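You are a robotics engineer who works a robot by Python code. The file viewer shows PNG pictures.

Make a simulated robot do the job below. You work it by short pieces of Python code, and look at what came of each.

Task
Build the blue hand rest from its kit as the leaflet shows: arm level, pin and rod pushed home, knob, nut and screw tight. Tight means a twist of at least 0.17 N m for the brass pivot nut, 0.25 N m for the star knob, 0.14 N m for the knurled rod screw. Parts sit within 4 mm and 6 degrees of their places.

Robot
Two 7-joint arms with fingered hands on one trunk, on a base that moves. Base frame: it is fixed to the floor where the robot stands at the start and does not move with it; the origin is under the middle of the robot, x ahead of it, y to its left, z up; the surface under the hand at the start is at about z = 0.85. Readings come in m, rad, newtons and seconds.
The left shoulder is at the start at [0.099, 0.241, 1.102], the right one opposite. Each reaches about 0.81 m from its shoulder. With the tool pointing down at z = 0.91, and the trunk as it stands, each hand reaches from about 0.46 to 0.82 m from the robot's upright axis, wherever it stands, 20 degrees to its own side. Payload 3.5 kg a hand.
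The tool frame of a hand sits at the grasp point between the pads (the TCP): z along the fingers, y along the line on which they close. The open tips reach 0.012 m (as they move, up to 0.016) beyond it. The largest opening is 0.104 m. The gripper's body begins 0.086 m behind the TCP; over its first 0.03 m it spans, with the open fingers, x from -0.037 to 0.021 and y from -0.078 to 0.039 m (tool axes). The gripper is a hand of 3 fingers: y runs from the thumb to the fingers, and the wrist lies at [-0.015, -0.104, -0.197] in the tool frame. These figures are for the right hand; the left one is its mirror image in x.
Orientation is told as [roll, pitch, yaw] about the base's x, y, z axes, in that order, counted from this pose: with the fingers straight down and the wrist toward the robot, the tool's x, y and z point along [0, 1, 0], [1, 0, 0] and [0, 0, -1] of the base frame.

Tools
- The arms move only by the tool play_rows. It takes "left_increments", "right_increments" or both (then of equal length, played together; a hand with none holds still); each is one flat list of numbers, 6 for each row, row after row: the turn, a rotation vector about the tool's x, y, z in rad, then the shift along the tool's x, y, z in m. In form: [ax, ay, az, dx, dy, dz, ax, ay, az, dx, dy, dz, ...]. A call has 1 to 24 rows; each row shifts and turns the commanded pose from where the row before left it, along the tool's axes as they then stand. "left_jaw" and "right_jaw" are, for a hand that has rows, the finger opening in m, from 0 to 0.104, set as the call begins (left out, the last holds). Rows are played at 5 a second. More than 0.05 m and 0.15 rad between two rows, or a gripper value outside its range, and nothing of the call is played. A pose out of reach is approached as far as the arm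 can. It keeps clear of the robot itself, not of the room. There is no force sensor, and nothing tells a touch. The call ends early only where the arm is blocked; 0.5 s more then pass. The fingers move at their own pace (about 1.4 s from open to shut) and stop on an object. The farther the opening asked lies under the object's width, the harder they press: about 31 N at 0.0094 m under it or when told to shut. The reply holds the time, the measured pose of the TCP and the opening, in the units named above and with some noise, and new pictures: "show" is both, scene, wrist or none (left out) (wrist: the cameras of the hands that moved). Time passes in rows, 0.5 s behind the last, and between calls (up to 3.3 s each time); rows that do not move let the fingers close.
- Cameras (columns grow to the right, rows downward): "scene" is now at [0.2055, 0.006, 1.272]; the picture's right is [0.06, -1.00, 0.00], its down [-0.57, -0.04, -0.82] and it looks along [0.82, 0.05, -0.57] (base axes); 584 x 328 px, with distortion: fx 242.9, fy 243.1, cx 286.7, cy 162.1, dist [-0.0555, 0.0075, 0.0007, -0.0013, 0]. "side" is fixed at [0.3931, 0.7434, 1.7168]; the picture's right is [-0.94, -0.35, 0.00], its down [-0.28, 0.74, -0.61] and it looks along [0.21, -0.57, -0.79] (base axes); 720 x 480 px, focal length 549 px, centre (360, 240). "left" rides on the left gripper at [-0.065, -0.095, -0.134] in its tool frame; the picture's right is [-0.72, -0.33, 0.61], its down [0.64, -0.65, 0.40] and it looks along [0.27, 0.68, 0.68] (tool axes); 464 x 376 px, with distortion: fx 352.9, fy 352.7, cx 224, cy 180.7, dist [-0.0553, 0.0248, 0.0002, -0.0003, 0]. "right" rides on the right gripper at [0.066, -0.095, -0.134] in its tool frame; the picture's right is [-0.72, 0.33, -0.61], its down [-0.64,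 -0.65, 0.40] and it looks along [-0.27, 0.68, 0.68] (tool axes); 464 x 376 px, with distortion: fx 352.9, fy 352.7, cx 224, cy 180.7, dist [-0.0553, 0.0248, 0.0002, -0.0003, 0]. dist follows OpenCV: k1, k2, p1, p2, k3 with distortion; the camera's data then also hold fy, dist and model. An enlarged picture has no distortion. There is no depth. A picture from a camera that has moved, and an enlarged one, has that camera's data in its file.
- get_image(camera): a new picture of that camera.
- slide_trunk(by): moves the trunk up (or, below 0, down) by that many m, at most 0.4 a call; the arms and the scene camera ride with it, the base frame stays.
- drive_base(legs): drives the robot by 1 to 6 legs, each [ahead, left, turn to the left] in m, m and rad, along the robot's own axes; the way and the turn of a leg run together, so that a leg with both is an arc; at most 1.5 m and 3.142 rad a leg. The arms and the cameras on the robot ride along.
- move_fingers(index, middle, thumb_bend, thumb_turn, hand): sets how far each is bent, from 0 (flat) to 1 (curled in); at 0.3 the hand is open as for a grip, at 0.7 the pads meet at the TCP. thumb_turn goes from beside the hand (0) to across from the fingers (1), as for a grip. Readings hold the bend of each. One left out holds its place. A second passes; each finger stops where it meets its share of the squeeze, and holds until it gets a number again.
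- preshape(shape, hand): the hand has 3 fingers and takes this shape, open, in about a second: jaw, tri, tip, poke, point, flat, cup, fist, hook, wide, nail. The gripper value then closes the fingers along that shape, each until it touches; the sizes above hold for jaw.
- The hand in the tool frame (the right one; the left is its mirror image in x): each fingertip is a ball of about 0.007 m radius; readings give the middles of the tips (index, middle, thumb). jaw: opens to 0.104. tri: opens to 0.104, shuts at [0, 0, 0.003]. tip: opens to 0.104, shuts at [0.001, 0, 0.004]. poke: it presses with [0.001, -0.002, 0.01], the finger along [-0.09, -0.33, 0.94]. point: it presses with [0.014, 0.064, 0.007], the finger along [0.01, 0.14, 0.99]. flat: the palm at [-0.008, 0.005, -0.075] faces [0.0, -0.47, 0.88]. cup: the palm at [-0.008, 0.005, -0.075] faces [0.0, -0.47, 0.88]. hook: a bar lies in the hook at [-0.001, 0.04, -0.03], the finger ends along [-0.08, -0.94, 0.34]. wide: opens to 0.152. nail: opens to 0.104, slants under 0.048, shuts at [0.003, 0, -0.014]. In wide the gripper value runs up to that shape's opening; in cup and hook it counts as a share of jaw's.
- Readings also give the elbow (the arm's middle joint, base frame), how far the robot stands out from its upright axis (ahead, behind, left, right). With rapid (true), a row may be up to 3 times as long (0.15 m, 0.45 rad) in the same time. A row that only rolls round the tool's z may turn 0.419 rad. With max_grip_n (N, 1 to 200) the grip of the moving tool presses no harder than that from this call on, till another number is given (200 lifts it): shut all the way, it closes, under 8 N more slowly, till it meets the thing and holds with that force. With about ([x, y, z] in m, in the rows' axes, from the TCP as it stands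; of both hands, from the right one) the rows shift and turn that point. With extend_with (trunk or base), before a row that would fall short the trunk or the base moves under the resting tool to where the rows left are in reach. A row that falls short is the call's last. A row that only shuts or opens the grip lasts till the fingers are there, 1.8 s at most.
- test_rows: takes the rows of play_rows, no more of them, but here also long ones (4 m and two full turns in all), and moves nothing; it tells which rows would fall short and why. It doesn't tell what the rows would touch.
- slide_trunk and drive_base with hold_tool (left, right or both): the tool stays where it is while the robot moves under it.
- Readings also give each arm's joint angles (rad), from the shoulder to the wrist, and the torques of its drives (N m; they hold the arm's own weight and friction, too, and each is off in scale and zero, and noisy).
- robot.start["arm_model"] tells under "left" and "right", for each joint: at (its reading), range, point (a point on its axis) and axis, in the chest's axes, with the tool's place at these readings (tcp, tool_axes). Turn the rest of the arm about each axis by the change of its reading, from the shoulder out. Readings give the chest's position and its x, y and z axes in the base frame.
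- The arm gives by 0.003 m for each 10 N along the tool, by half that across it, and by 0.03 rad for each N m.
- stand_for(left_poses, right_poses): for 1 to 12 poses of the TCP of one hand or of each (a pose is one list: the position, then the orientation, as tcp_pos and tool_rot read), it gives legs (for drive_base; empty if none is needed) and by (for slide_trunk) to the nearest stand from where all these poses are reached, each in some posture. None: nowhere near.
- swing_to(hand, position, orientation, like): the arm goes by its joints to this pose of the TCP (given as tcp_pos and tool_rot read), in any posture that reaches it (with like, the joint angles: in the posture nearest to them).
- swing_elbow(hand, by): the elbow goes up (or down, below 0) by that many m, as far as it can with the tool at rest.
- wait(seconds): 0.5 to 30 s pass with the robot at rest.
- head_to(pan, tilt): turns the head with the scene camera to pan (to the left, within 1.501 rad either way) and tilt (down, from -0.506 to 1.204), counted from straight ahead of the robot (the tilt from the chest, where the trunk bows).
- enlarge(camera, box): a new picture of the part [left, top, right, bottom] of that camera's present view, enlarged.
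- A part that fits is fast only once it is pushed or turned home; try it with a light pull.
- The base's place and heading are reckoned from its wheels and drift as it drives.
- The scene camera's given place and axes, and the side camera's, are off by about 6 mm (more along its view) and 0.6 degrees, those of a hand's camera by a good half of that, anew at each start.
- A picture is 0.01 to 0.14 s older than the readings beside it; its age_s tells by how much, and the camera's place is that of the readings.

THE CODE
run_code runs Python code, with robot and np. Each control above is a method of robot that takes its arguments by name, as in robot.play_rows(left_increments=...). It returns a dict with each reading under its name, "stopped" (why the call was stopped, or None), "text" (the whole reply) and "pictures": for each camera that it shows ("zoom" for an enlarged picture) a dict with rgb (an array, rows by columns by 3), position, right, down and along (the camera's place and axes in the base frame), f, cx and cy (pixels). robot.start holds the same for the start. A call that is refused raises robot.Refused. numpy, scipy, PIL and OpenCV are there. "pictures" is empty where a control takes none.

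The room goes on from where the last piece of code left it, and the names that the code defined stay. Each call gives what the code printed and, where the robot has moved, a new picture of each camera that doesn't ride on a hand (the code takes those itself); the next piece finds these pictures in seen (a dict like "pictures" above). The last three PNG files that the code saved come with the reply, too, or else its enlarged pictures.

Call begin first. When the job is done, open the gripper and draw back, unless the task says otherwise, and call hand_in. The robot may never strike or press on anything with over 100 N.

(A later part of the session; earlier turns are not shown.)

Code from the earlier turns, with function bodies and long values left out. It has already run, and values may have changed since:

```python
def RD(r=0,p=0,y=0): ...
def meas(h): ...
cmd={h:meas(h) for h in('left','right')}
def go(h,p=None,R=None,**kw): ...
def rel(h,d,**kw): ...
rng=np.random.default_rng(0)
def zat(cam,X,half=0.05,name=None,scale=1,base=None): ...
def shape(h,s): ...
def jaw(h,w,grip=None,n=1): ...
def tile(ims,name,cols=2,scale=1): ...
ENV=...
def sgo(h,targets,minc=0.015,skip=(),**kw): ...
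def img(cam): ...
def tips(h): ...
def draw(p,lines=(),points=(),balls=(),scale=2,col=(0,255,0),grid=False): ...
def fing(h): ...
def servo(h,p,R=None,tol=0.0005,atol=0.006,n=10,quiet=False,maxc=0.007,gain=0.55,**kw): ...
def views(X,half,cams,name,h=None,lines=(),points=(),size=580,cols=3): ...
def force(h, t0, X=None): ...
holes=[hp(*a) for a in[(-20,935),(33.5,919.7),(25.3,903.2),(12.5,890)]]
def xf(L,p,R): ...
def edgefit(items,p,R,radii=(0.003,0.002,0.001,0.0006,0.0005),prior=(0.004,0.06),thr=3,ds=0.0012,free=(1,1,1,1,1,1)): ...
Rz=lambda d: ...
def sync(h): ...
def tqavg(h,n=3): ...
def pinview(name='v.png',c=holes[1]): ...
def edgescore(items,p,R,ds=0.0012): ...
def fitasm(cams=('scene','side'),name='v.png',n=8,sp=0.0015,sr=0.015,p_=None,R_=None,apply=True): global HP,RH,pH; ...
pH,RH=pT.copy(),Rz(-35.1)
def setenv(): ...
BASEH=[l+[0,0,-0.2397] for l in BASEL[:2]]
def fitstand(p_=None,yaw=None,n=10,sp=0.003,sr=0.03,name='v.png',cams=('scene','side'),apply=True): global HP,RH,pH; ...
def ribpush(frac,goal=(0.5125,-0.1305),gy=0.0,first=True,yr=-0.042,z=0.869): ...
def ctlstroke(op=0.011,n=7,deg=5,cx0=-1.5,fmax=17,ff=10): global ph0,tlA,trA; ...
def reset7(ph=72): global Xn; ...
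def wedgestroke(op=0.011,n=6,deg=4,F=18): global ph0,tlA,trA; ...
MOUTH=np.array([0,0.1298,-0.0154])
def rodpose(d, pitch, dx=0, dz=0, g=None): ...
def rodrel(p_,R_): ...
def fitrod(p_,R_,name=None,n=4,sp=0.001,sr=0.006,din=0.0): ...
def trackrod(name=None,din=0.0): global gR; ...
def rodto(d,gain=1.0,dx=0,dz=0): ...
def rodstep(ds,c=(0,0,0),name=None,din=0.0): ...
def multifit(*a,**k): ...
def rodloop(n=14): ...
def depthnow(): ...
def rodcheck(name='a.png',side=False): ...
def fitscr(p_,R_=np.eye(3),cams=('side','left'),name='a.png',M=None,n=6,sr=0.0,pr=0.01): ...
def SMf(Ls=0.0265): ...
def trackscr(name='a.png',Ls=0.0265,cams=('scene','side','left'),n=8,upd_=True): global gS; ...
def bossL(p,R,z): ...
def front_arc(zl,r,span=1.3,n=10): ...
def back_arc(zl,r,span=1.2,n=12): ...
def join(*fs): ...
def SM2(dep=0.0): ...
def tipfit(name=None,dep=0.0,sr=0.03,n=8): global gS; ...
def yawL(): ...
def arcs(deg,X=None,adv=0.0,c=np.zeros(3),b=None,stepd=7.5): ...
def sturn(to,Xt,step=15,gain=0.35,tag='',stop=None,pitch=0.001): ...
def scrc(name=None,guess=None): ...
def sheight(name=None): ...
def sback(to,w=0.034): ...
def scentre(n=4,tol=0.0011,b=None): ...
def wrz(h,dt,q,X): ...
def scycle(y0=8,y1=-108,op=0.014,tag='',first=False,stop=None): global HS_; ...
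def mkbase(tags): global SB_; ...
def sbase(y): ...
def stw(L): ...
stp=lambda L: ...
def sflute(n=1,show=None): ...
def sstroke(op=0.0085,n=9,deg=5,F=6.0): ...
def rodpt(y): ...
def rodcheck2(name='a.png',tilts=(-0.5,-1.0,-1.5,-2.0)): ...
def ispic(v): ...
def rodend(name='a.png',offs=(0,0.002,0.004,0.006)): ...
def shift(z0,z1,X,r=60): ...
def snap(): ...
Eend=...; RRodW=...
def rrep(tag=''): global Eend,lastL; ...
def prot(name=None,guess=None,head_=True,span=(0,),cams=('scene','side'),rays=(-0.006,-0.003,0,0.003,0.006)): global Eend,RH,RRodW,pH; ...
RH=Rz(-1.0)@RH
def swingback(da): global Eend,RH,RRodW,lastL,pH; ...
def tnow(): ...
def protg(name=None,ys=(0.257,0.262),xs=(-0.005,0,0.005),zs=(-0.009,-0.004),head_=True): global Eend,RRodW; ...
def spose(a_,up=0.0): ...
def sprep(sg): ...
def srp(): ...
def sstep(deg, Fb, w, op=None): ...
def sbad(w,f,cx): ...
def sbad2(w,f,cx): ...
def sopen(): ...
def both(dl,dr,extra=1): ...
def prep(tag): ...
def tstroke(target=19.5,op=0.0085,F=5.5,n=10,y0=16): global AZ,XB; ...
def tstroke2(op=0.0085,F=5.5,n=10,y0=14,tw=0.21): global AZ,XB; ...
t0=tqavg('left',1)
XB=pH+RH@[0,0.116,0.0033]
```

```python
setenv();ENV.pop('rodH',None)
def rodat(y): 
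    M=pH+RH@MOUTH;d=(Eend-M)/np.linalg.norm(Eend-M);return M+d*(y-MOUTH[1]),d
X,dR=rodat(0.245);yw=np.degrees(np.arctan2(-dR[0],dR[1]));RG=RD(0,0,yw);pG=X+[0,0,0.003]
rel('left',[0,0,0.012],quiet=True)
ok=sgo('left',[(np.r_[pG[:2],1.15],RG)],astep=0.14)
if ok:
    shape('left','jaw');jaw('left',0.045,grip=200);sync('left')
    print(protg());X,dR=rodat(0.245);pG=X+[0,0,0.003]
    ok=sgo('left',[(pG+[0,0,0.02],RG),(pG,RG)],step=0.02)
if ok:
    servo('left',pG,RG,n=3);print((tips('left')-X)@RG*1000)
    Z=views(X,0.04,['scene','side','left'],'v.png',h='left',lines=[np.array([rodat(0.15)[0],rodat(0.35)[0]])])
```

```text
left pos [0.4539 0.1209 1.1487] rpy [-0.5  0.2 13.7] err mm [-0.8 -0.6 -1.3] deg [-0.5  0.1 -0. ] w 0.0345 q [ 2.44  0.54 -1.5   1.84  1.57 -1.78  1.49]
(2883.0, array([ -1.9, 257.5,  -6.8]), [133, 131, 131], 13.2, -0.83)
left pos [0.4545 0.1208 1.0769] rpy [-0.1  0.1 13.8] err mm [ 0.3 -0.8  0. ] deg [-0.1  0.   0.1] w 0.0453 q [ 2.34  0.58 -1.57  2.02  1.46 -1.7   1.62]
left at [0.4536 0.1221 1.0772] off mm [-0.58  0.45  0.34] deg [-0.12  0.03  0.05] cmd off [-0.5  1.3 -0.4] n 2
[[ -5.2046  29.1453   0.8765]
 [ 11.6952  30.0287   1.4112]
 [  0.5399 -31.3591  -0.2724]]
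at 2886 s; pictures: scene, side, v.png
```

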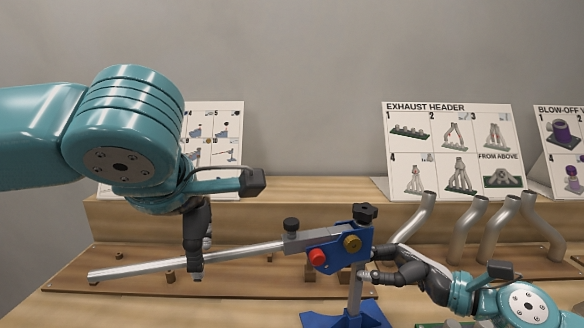

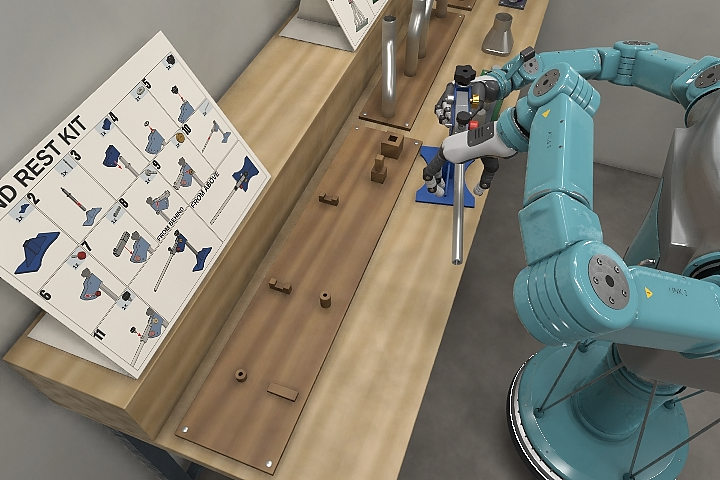

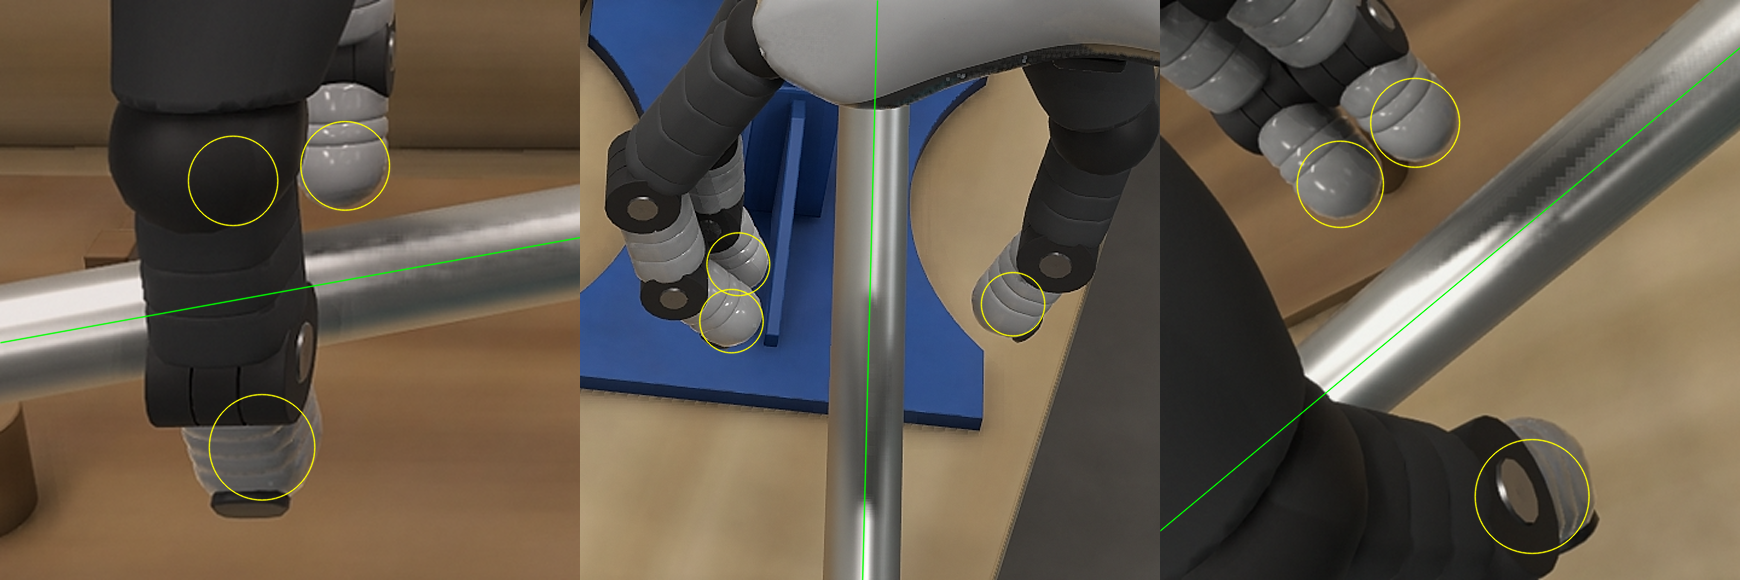

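```python
tL0=tqavg('left',2);tR0=tqavg('right',1)
jaw('left',0.02,grip=200);jaw('left',0.008,grip=200);lastL=meas('left')[0];e0,_,_=rrep('grip')
rel('left',-dR*0.0008+[0,0,0.0008],quiet=True,extra=1);e0,_,_=rrep('seat')
for i in range(6):
    rel('left',dR*0.0006,quiet=True,extra=1);e,FL,FR=rrep('pull%d'%i)
    if FL[1]<-2.5 or e[1]>258.5: break
for k in range(i+3):
    rel('left',-dR*0.0007,quiet=True,extra=1);e,FL,FR=rrep('push%d'%k)
    if FL[1]>2.5: break
```

```text
grip prot [ -0.2 257.5  -7. ] 135 yaw 13.2 pH [ 511.1 -116.2 1095.9] tilt -0.97 FL [1.2 2.7 1.3] FR [ 0.1 -0.2 -4. ] tips [-10.4  11.8  10.5  12.7  -1.2 -12.2]
seat prot [ -0.3 257.6  -7.2] 132 yaw 13.4 pH [ 511.4 -116.2 1095.9] tilt -0.92 FL [-0.4 -0.2  0.8] FR [-0.1  0.4 -1.3] tips [ -5.   12.   10.5  12.7  -0.1 -12.4]
pull0 prot [ -0.3 257.5  -7.3] 131 yaw 13.3 pH [ 511.2 -116.2 1095.8] tilt -0.92 FL [0.4 0.2 0.4] FR [-0.5 -0.2 -2. ] tips [ -6.5  12.7  10.5  12.7  -0.1 -12.4]
pull1 prot [ -0.3 257.8  -6.5] 132 yaw 13.3 pH [ 511.2 -116.1 1095.9] tilt -0.93 FL [-0.  -1.4  0.4] FR [-0.7 -0.1 -0. ] tips [ -6.5  12.7  10.5  12.7  -0.1 -12.4]
pull2 prot [ -0.2 258.   -6.5] 131 yaw 13.3 pH [ 511.2 -116.1 1095.9] tilt -0.94 FL [-0.2 -1.4  0.9] FR [ 0.1  0.5 -0. ] tips [ -6.5  12.7  10.5  12.7  -0.1 -12.4]
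pull3 prot [ -0.3 258.8  -6.2] 132 yaw 13.3 pH [ 511.1 -116.2 1095.9] tilt -0.94 FL [-0.1 -1.2  0.1] FR [-1.7  0.  -1.6] tips [ -6.5  12.7  10.5  12.7  -0.1 -12.4]
push0 prot [ -0.3 258.7  -6.8] 133 yaw 13.3 pH [ 511.1 -116.2 1095.8] tilt -0.95 FL [-0.1 -0.8  1. ] FR [-1.7 -0.1 -1.7] tips [ -6.5  12.7  10.5  12.7  -0.1 -12.4]
push1 prot [ -0.3 258.5  -7.1] 132 yaw 13.2 pH [ 511.2 -116.3 1095.9] tilt -0.90 FL [-0.8  1.3  1.3] FR [-1.4 -0.6 -2.5] tips [ -6.5  12.7  10.5  12.7  -0.1 -12.4]
push2 prot [ -0.3 258.4  -7. ] 133 yaw 13.2 pH [ 511.3 -116.4 1095.9] tilt -0.89 FL [-0.   1.5  0. ] FR [-2.2 -1.8 -2.6] tips [ -6.5  12.7  10.5  12.7  -1.  -11.7]
push3 prot [ -0.4 256.8  -7.1] 142 yaw 13.3 pH [ 511.4 -116.5 1095.8] tilt -0.82 FL [ 0.3  1.2 -0.1] FR [-2.7 -2.  -2.6] tips [ -6.5  12.7  10.5  12.7  -1.  -11.7]
push4 prot [ -0.6 256.4  -7.7] 140 yaw 13.2 pH [ 511.5 -116.6 1095.7] tilt -0.77 FL [-0.2  2.7  1.1] FR [-1.5 -1.7 -2.7] tips [ -6.5  12.7  10.5  12.7  -1.  -11.7]
at 2898 s; pictures: scene, side, 7770_zoom.png, 7772_zoom.png, 7774_zoom.png
```

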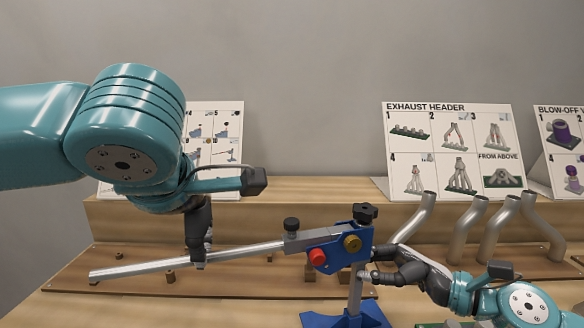

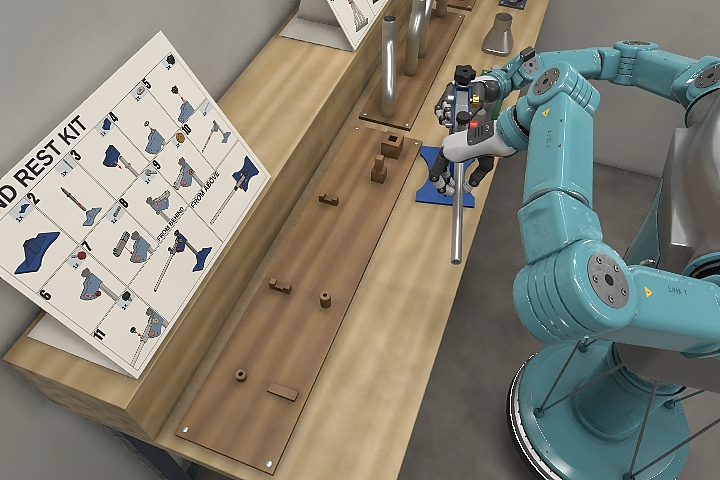

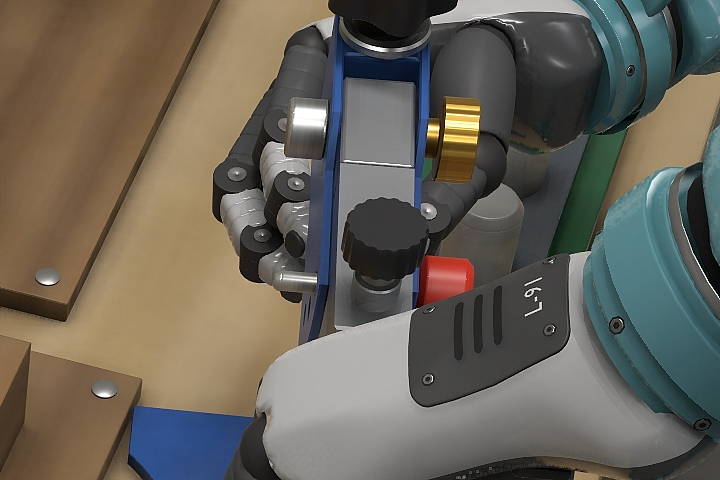

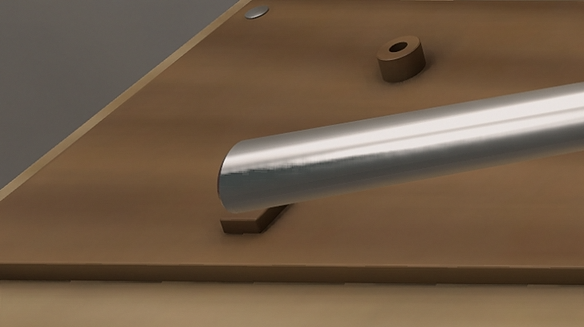

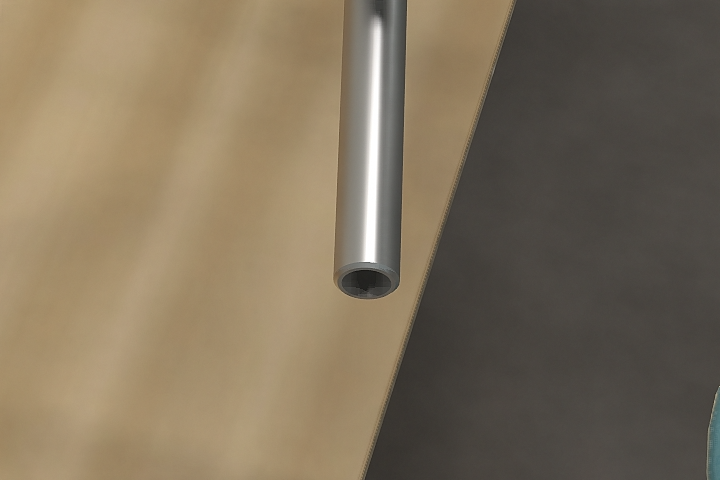

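```python
def swingback(da,Fy=1.8,rep=True):
    global pH,RH,Eend,lastL,RRodW
    C=pH.copy();Q=Rz(da);p,R=cmd['left'];F=force('left',tL0)@RH
    c=-RH[:,1]*np.clip((Fy-F[1])/2000,-0.0006,0.001)
    p1=C+Q@(p+c-C);go('left',p1,Q@R,quiet=True,extra=1)
    RH=Q@RH;Eend=C+Q@(Eend-C);lastL=meas('left')[0]
    return rrep('%.1f'%da)
go('left',cmd['left'][0]+RH[:,0]*0.002+[0,0,0.001],quiet=True,extra=1);rrep('play')
for i in range(10):
    e,FL,FR=swingback(-1.35)
    if abs(FL[0])>5 or abs(FL[1])>6: break
fitstand(n=6,sp=0.0015,sr=0.02,name='a.png',apply=False)
```

```text
play prot [ -0.7 257.4  -6.9] 136 yaw 12.9 pH [ 511.7 -116.7 1095.7] tilt -0.78 FL [-0.9  2.2  1.1] FR [-2.1 -2.6 -2.4] tips [ -6.5  12.7  10.5  12.7  -1.  -11.7]
-1.4 prot [  1.2 257.4  -6.2] 130 yaw 11.6 pH [ 511.  -117.2 1096. ] tilt -0.84 FL [-1.9  2.   2. ] FR [-1.5 -2.4 -2.8] tips [ -6.5  12.7  10.5  12.7  -1.  -11.7]
-1.4 prot [  1.3 256.5  -5.9] 148 yaw 10.3 pH [ 510.6 -117.5 1095.9] tilt -0.73 FL [-2.4  1.1  1.8] FR [-0.6 -1.6 -3.1] tips [ -6.5  12.7  10.5  12.7  -1.  -11.7]
-1.4 prot [  1.7 256.4  -6.4] 138 yaw 8.9 pH [ 510.5 -117.1 1095.8] tilt -0.63 FL [-2.4  1.5  1.8] FR [ 0.2 -0.8 -3.3] tips [ -6.5  12.7  10.5  12.7  -1.  -11.7]
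-1.4 prot [  1.6 256.4  -6.3] 148 yaw 7.5 pH [ 510.5 -117.2 1095.9] tilt -0.65 FL [-2.6  2.1  2.1] FR [ 0.9 -0.2 -1.5] tips [ -6.5  12.7  10.5  12.7  -1.3 -13.1]
-1.4 prot [  1.7 256.4  -6.2] 151 yaw 6.3 pH [ 510.6 -117.2 1095.9] tilt -0.67 FL [-2.8  2.3  1.8] FR [-0.2 -0.7 -0.1] tips [ -6.5  12.7  10.5  12.7  -1.3 -13.1]
-1.4 prot [  2.6 256.7  -6.8] 148 yaw 5.2 pH [ 510.8 -117.2 1095.9] tilt -0.53 FL [-2.7  2.2  1.5] FR [ 0.7 -0.1  0.1] tips [ -6.5  12.7  11.1  12.7  -1.3 -13.1]
-1.4 prot [  5.9 257.   -9.1] 146 yaw 4.3 pH [ 511.7 -117.7 1095.4] tilt -0.14 FL [-2.1  0.8  0.8] FR [ 0.8  0.2 -1.6] tips [ -6.5  12.7  11.1  12.7  -1.3 -13.1]
-1.4 prot [  7.5 256.8 -10.1] 150 yaw 3.3 pH [ 511.9 -117.8 1095.2] tilt 0.01 FL [-2.3  1.6  1.2] FR [ 0.7  0.  -2.9] tips [ -6.5  12.7  12.   13.   -1.3 -13.1]
-1.4 prot [  8.1 256.7 -10.5] 152 yaw 2.0 pH [ 511.8 -117.6 1095.2] tilt 0.00 FL [-2.6  1.4  1.5] FR [ 0.8  0.5 -3.4] tips [ -6.5  12.7  12.   13.   -1.3 -13.1]
-1.4 prot [  8.5 256.7 -10.6] 151 yaw 0.6 pH [ 511.9 -117.7 1095.3] tilt 0.03 FL [-1.3  1.1  0.2] FR [ 0.2  0.3 -1.5] tips [ -6.5  12.7  12.   13.   -0.4 -13.1]
scores [780, 780, 780, 780, 777] (921, 0.17)
head [ 0.513  -0.1178  1.0962] yaw 2.1 tilt [ 0.4 -0. ] base centre [ 0.5113 -0.1176  0.8507] {'BL': [0.5702, -0.0305, 0.8503], 'FL': [0.4463, -0.0349, 0.8512], 'FR': [0.4524, -0.2048, 0.851], 'BR': [0.5763, -0.2004, 0.8501]}
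at 2908 s; pictures: scene, side, a.png
```

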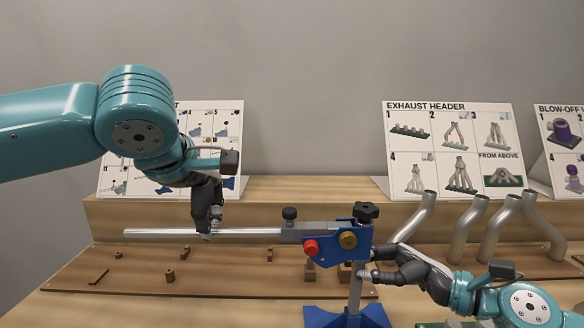

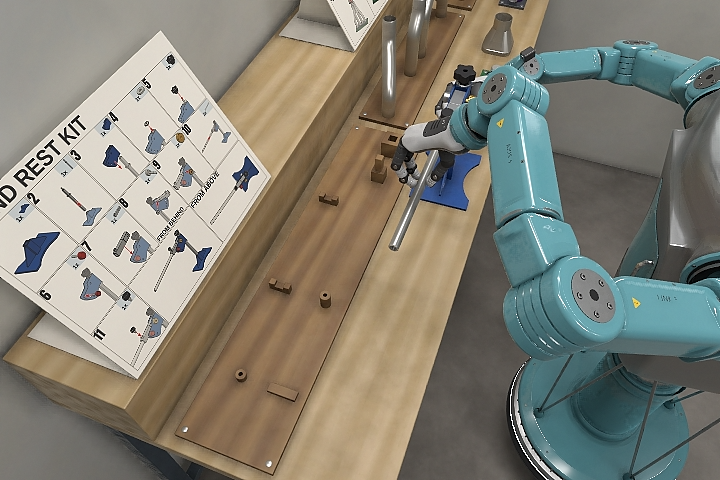

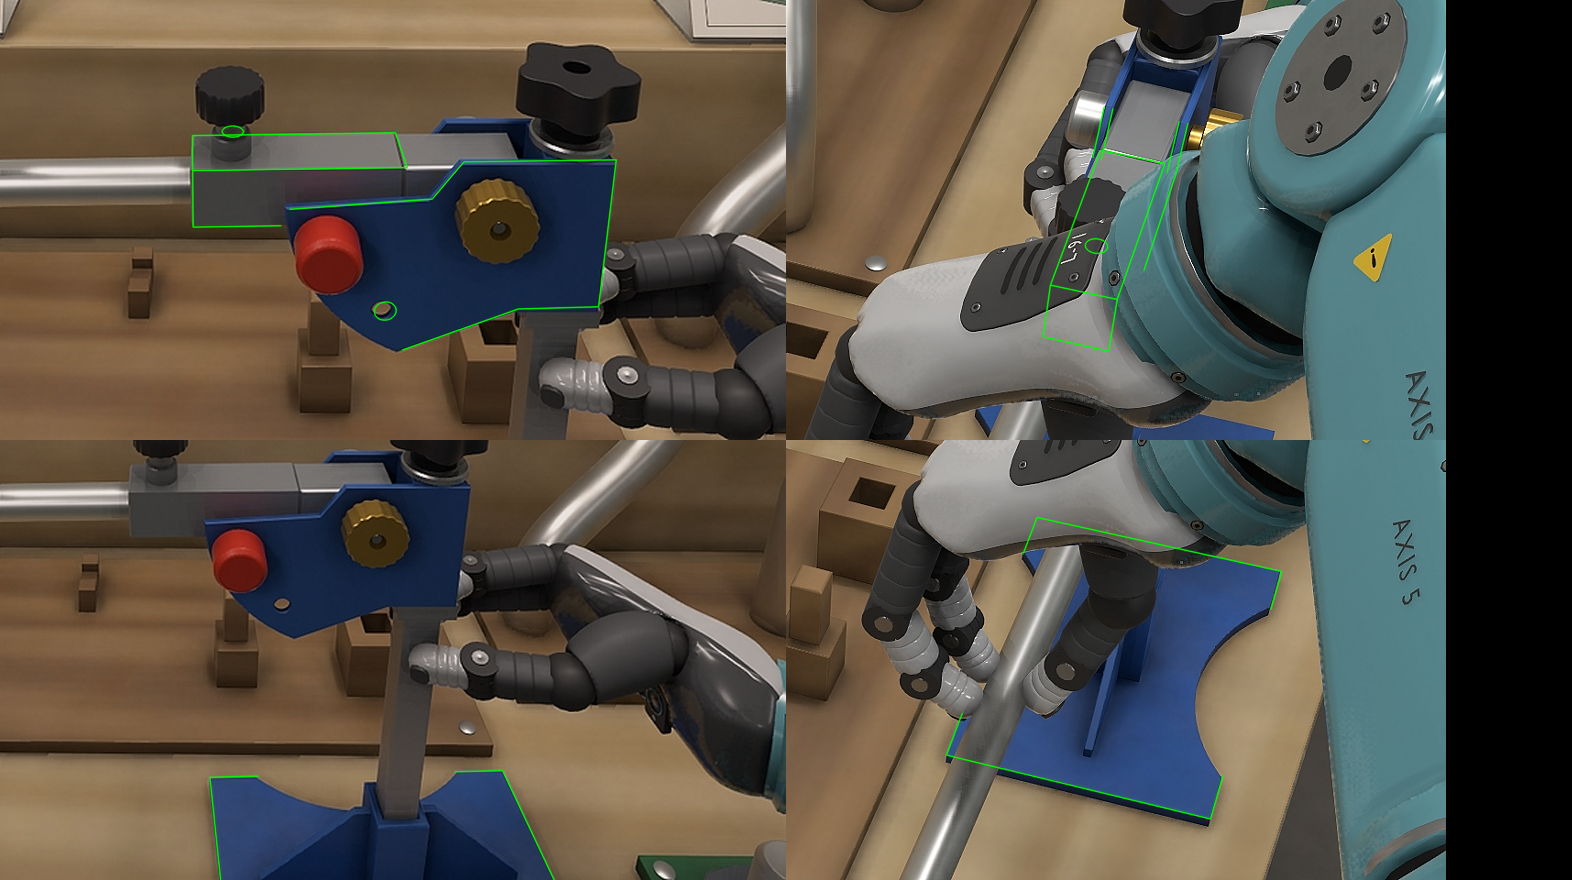

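```python
p0s=dict(img('side'));p0s['rgb']=robot.start['pictures']['side']['rgb'];pn=img('side')
def basefit(pic,p_,yaw,n=8):
    out=[]
    for k in range(n):
        p1=np.array(p_)+np.r_[rng.normal(0,0.003,2),0]*(k>0)
        p,R,q=edgefit([(pic,BASEH)],p1,Rz(yaw+rng.normal(0,1.5)*(k>0)),radii=(0.005,0.003,0.002),prior=(0.02,0.1),free=(1,1,0,0,0,1));out.append((edgescore([(pic,BASEH)],p,R),p,R))
    out.sort(key=lambda o:-o[0]);_,p,R=out[0];return p,R,round(float(np.degrees(np.arctan2(-R[0,1],R[1,1]))),1)
pb0,Rb0,yb0=basefit(p0s,[0.512,-0.1315,1.0957],0);print('start',pb0,yb0)
def basenow():
    z=zat('side',pH+[0,0,-0.24],0.105);r=basefit(z,[pH[0],pH[1],1.0957],np.degrees(np.arctan2(-RH[0,1],RH[1,1])),n=5);return ((r[0]-pb0)*1000).round(1)[:2],round(r[2]-yb0,1)
print('now vs start',basenow())
a=draw(p0s,xf(BASEH,pb0,Rb0),scale=5)[650:1100,2000:2550];b=draw(pn,xf(BASEH,pb0,Rb0),scale=5)[650:1100,2000:2550];tile([a,b],'a.png',2)
```

```text
start [ 0.5128 -0.1306  1.0957] -0.4
now vs start (array([-1.1, 12.3]), 2.6)
at 2908 s; pictures: a.png
```

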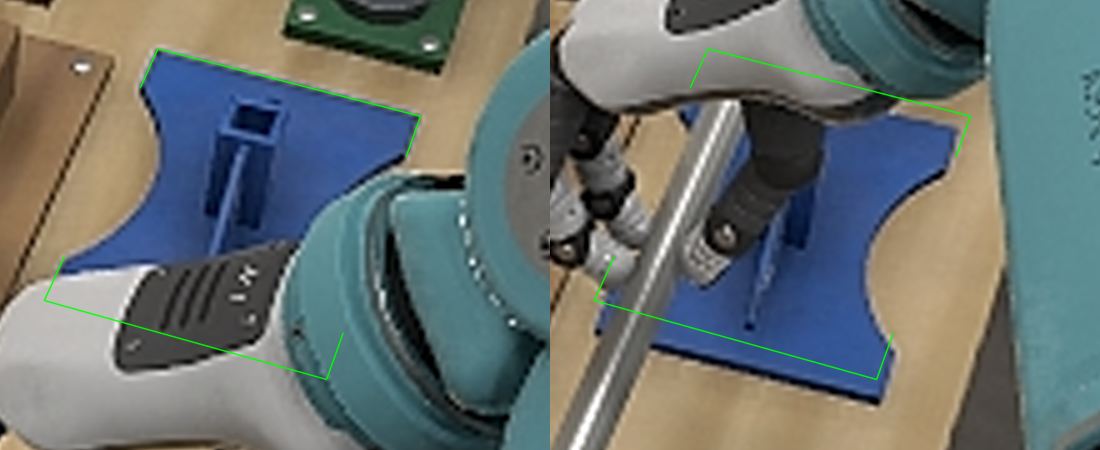

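```python
def slide(dl,dr):
    global pH
    both(np.array(dl),np.array(dr));pH=pH+np.array(dr)
    r=rrep();b=basenow();print('   base',b);return r,b
for i in range(10):
    F=force('left',tL0)@RH
    (e,FL,FR),b=slide([0.0005 if i<5 else 0,-0.0015-np.clip((2.5-F[1])/4000,-0.0004,0.0004),0],[0.0001,-0.0015,0])
    if b[0][1]<1.0 or abs(FL[1])>7 or abs(FR[1])>9 or np.degrees(RH[2,1])>1.6: break
```

```text
prot [  8.4 256.8 -11. ] 150 yaw 0.6 pH [ 511.9 -117.8 1095.3] tilt 0.08 FL [-1.9  3.2  1.6] FR [-0.   1.7 -1.4] tips [ -6.5  12.7  12.   13.   -0.4 -13.1]
   base (array([-1.2, 12.2]), 2.6)
 prot [  5.9 256.9  -9.5] 151 yaw -0.0 pH [ 511.9 -118.4 1095.3] tilt -0.07 FL [-1.   4.2  1.1] FR [ 2.7  4.5 -1.2] tips [ -6.5  12.7  12.   13.    0.  -11.5]
   base (array([-1.2, 16.7]), 2.2)
 prot [  6.1 256.8  -9.9] 152 yaw -0.3 pH [ 512.1 -119.3 1095.3] tilt -0.12 FL [-0.6  4.1  2. ] FR [ 2.7  4.3 -2.3] tips [ -6.5  12.7  10.4  12.5   0.  -11.5]
   base (array([-0.9, 10.8]), 1.7)
 prot [  5.7 256.8  -9.6] 151 yaw -0.3 pH [ 512.4 -120.3 1095.4] tilt -0.11 FL [0.1 3.5 1.2] FR [ 0.9  5.2 -1.2] tips [ -4.9  12.7  10.4  12.5   0.  -11.5]
   base (array([-0.8,  9.9]), 1.6)
 prot [  4.8 256.9  -9.1] 152 yaw -0.4 pH [ 512.6 -121.2 1095.4] tilt -0.17 FL [0.  4.5 0.8] FR [ 0.   4.9 -1.6] tips [ -4.9  12.7  10.4  12.5   0.  -11.5]
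   base (array([-0.7,  9.2]), 1.5)
 prot [  4.1 256.8  -9. ] 152 yaw -0.5 pH [ 512.8 -123.4 1095.3] tilt -0.17 FL [-0.4  3.6  1.1] FR [ 1.1  4.1 -0.7] tips [ -4.9  12.7  10.4  12.5   0.  -11.5]
   base (array([-0.5,  6.9]), 1.1)
 prot [  4.1 257.   -9.1] 152 yaw -0.6 pH [ 512.4 -123.6 1095.3] tilt -0.16 FL [-0.3  3.5  1.4] FR [ 2.1  5.6 -0.7] tips [ -4.9  12.7  10.4  12.5   0.  -11.5]
   base (array([-0.5,  6.9]), 1.1)
 prot [  4.3 257.   -8.8] 152 yaw -0.5 pH [ 513.2 -125.3 1095.4] tilt -0.24 FL [1.1 3.5 0.3] FR [ 1.2  5.  -0.8] tips [ -4.9  12.7  10.4  12.5   0.  -11.5]
   base (array([-0.4,  5.1]), 1.0)
 prot [  4.3 257.   -9. ] 153 yaw -0.5 pH [ 513.4 -126.4 1095.4] tilt -0.18 FL [0.2 3.8 0.8] FR [ 2.2  6.9 -1.3] tips [ -4.9  12.7  10.4  12.5   0.  -11.5]
   base (array([-0.3,  4. ]), 0.9)
 prot [  4.8 257.   -9.4] 153 yaw -0.1 pH [ 513.7 -127.8 1095.5] tilt -0.13 FL [0.5 3.8 0.9] FR [ 2.1  6.6 -1.7] tips [ -4.9  12.7  10.4  12.5   0.  -11.5]
   base (array([-0.1,  2.7]), 0.8)
at 2917 s; pictures: scene, side, 7993_zoom.png, 7995_zoom.png, 7997_zoom.png
```

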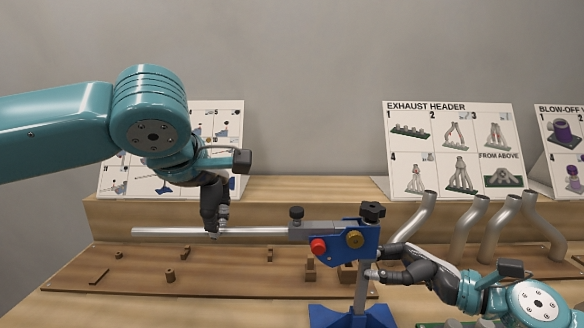

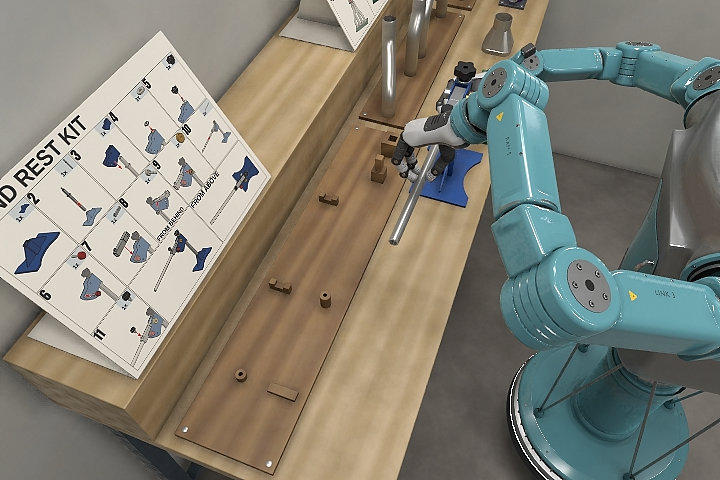

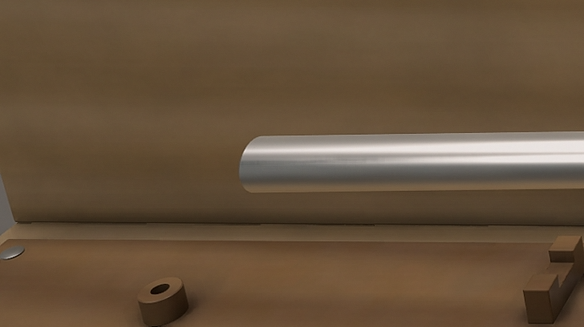

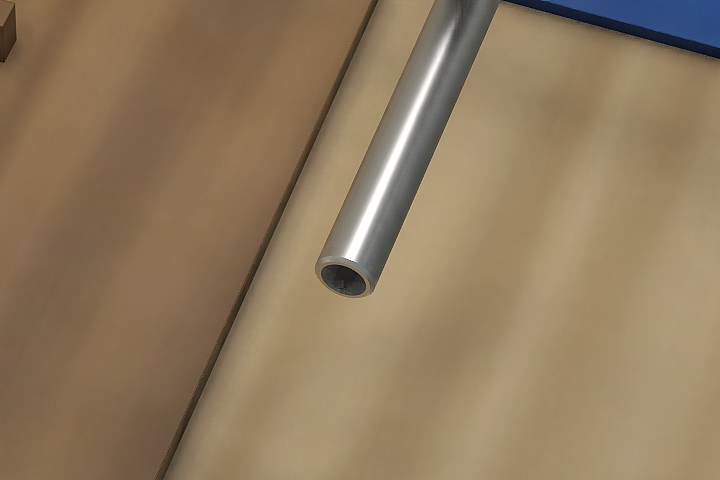

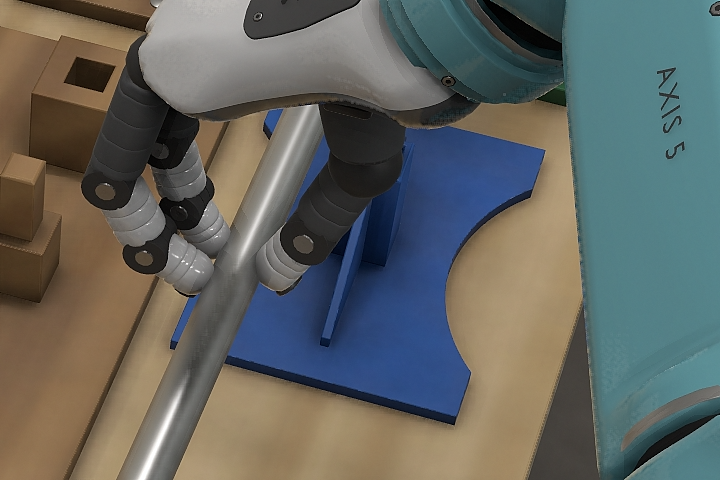

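```python
(e,FL,FR),b=slide([0,-0.0015,0],[0,-0.0015,0])
(e,FL,FR),b=slide([-0.002,0.0012,0],[0,0.002,0])
(e,FL,FR),b=slide([-0.0015,0.0005,-0.0005],[0,0.001,0])
jaw('left',0.018,grip=200);jaw('left',0.042,grip=200);sync('left')
sgo('left',[(cmd['left'][0]+[0,0,0.03],cmd['left'][1]),(cmd['left'][0]+[0.0,0.10,0.10],cmd['left'][1])],step=0.03,minc=0.005)
print(protg('a.png'),pH,basenow())
pinview('p.png')
```

```text
prot [  4.6 256.9  -9.4] 153 yaw -0.3 pH [ 512.9 -129.7 1095.5] tilt -0.21 FL [0.3 2.6 0.7] FR [ 1.6  5.9 -1. ] tips [ -4.9  12.7  12.2  13.2   0.  -11.5]
   base (array([-0. ,  0.5]), 0.6)
 prot [ -0.6 256.9  -6.4] 151 yaw -0.7 pH [ 512.6 -128.9 1095.7] tilt -0.85 FL [1.1 3.7 0.5] FR [ 0.1  1.4 -1.3] tips [ -5.8  11.9  12.2  13.2   0.  -11.5]
   base (array([-0.1,  0.6]), 0.6)
 prot [ -1.2 256.8  -7.1] 151 yaw -0.5 pH [ 512.6 -128.3 1095.7] tilt -0.96 FL [1.5 4.5 0.3] FR [ 0.8  0.3 -1.4] tips [ -5.8  11.9  12.2  13.2   0.  -11.5]
   base (array([-0.1,  0.5]), 0.6)
left pos [0.5116 0.2158 1.1773] rpy [-0.3  0.   0.2] err mm [-0.9  1.3 -0.2] deg [-0.1 -0.   0. ] w 0.043 q [ 2.38  0.75 -1.46  1.63  1.53 -1.64  0.88]
(2931.3, array([  1. , 256.9,  -7.9]), [152, 152, 152], 0.0, -0.73) [ 0.5133 -0.1278  1.0956] (array([0. , 0.6]), 0.6)
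at 2931 s; pictures: scene, side, a.png, p.png
```

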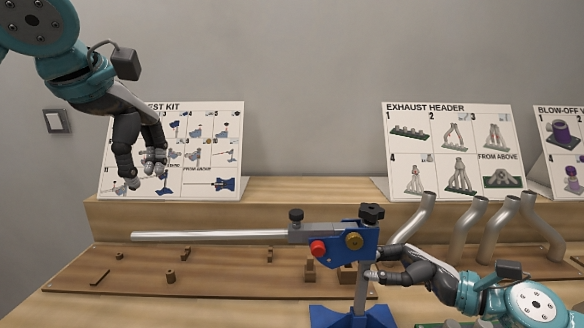

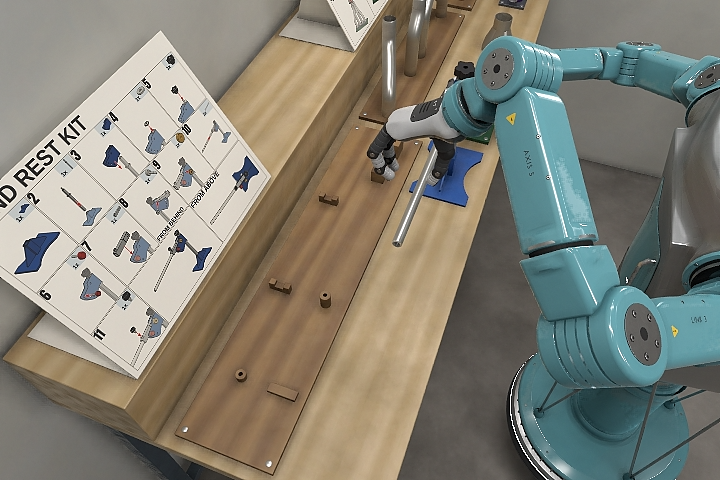

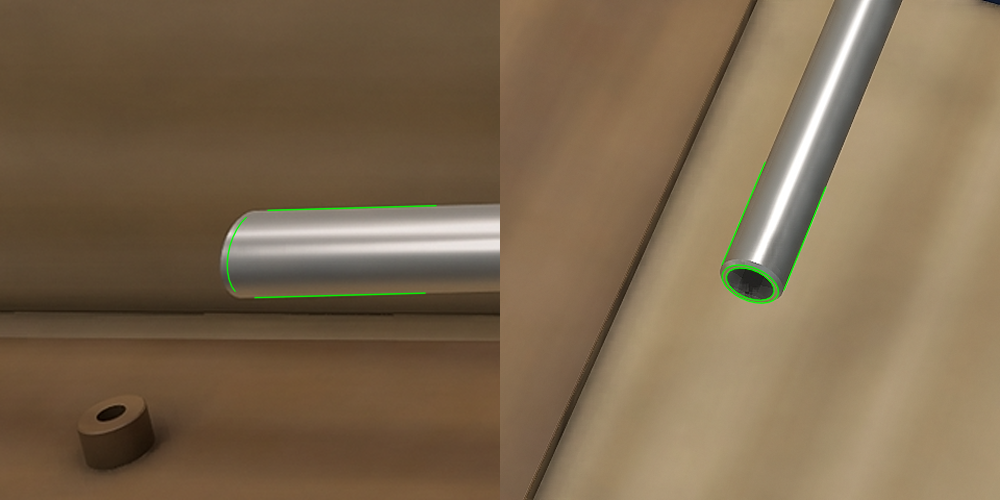

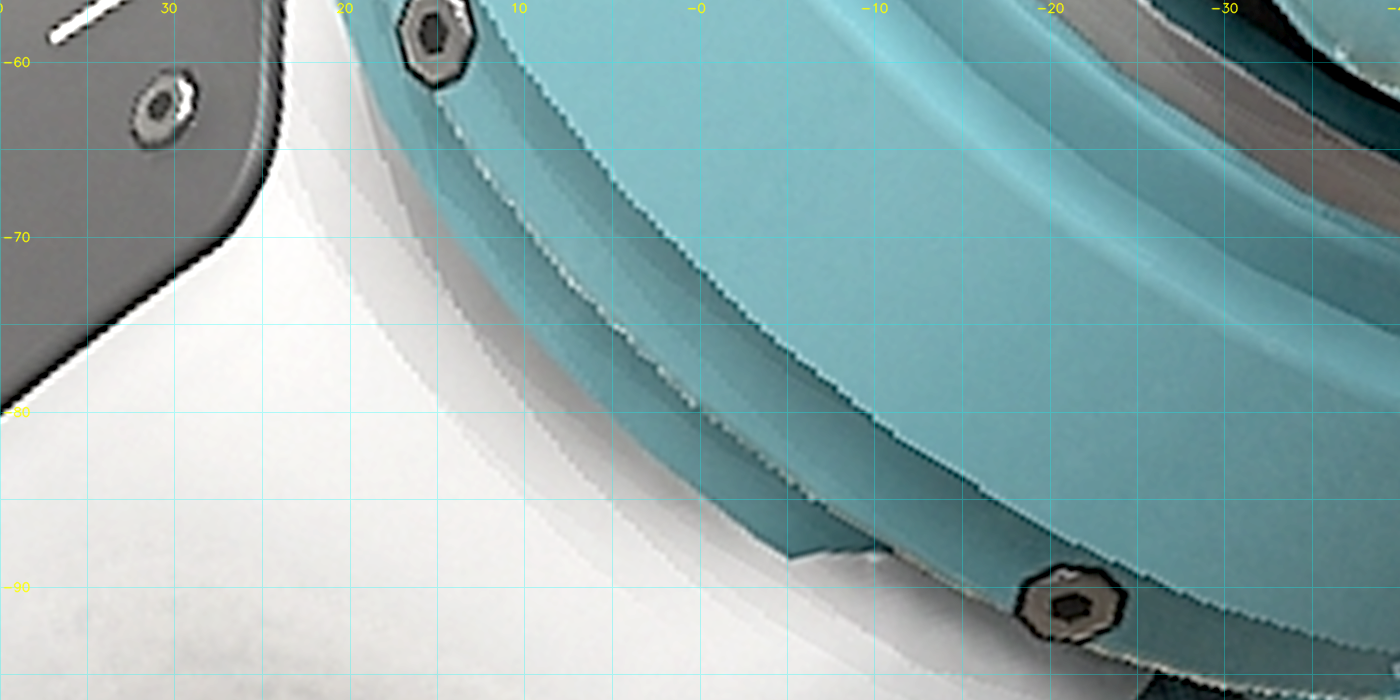

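```python
ENV['rodH']=((np.minimum(pH+RH@MOUTH,Eend)-[0.009,0,0.009]).tolist(),(np.maximum(pH+RH@MOUTH,Eend)+[0.009,0,0.009]).tolist());setenv()
tg=[(np.array([0.50,0.36,1.17]),RD(-20,0,5)),(np.array([0.47,0.44,1.12]),RD(-50,0,15))]
ok=sgo('left',tg,step=0.04,astep=0.14)
fitasm(name=None)
pinview('p.png');pinview('w.png',c=holes[0])
zat('side',pH+RH@[0,0.06,-0.01],0.06,'a.png',1.8)
```

```text
left pos [0.47   0.4413 1.122 ] rpy [-50.1   0.2  15.1] err mm [-0.   1.3  2. ] deg [-0.1  0.1  0.1] w 0.043 q [ 2.03  1.6  -1.34  1.61  2.08 -1.12  0.58]
head [ 0.5137 -0.1278  1.0963] [-1.08  0.15  0.33] (703, 0.16)
at 2934 s; pictures: scene, side, p.png, w.png, a.png
```

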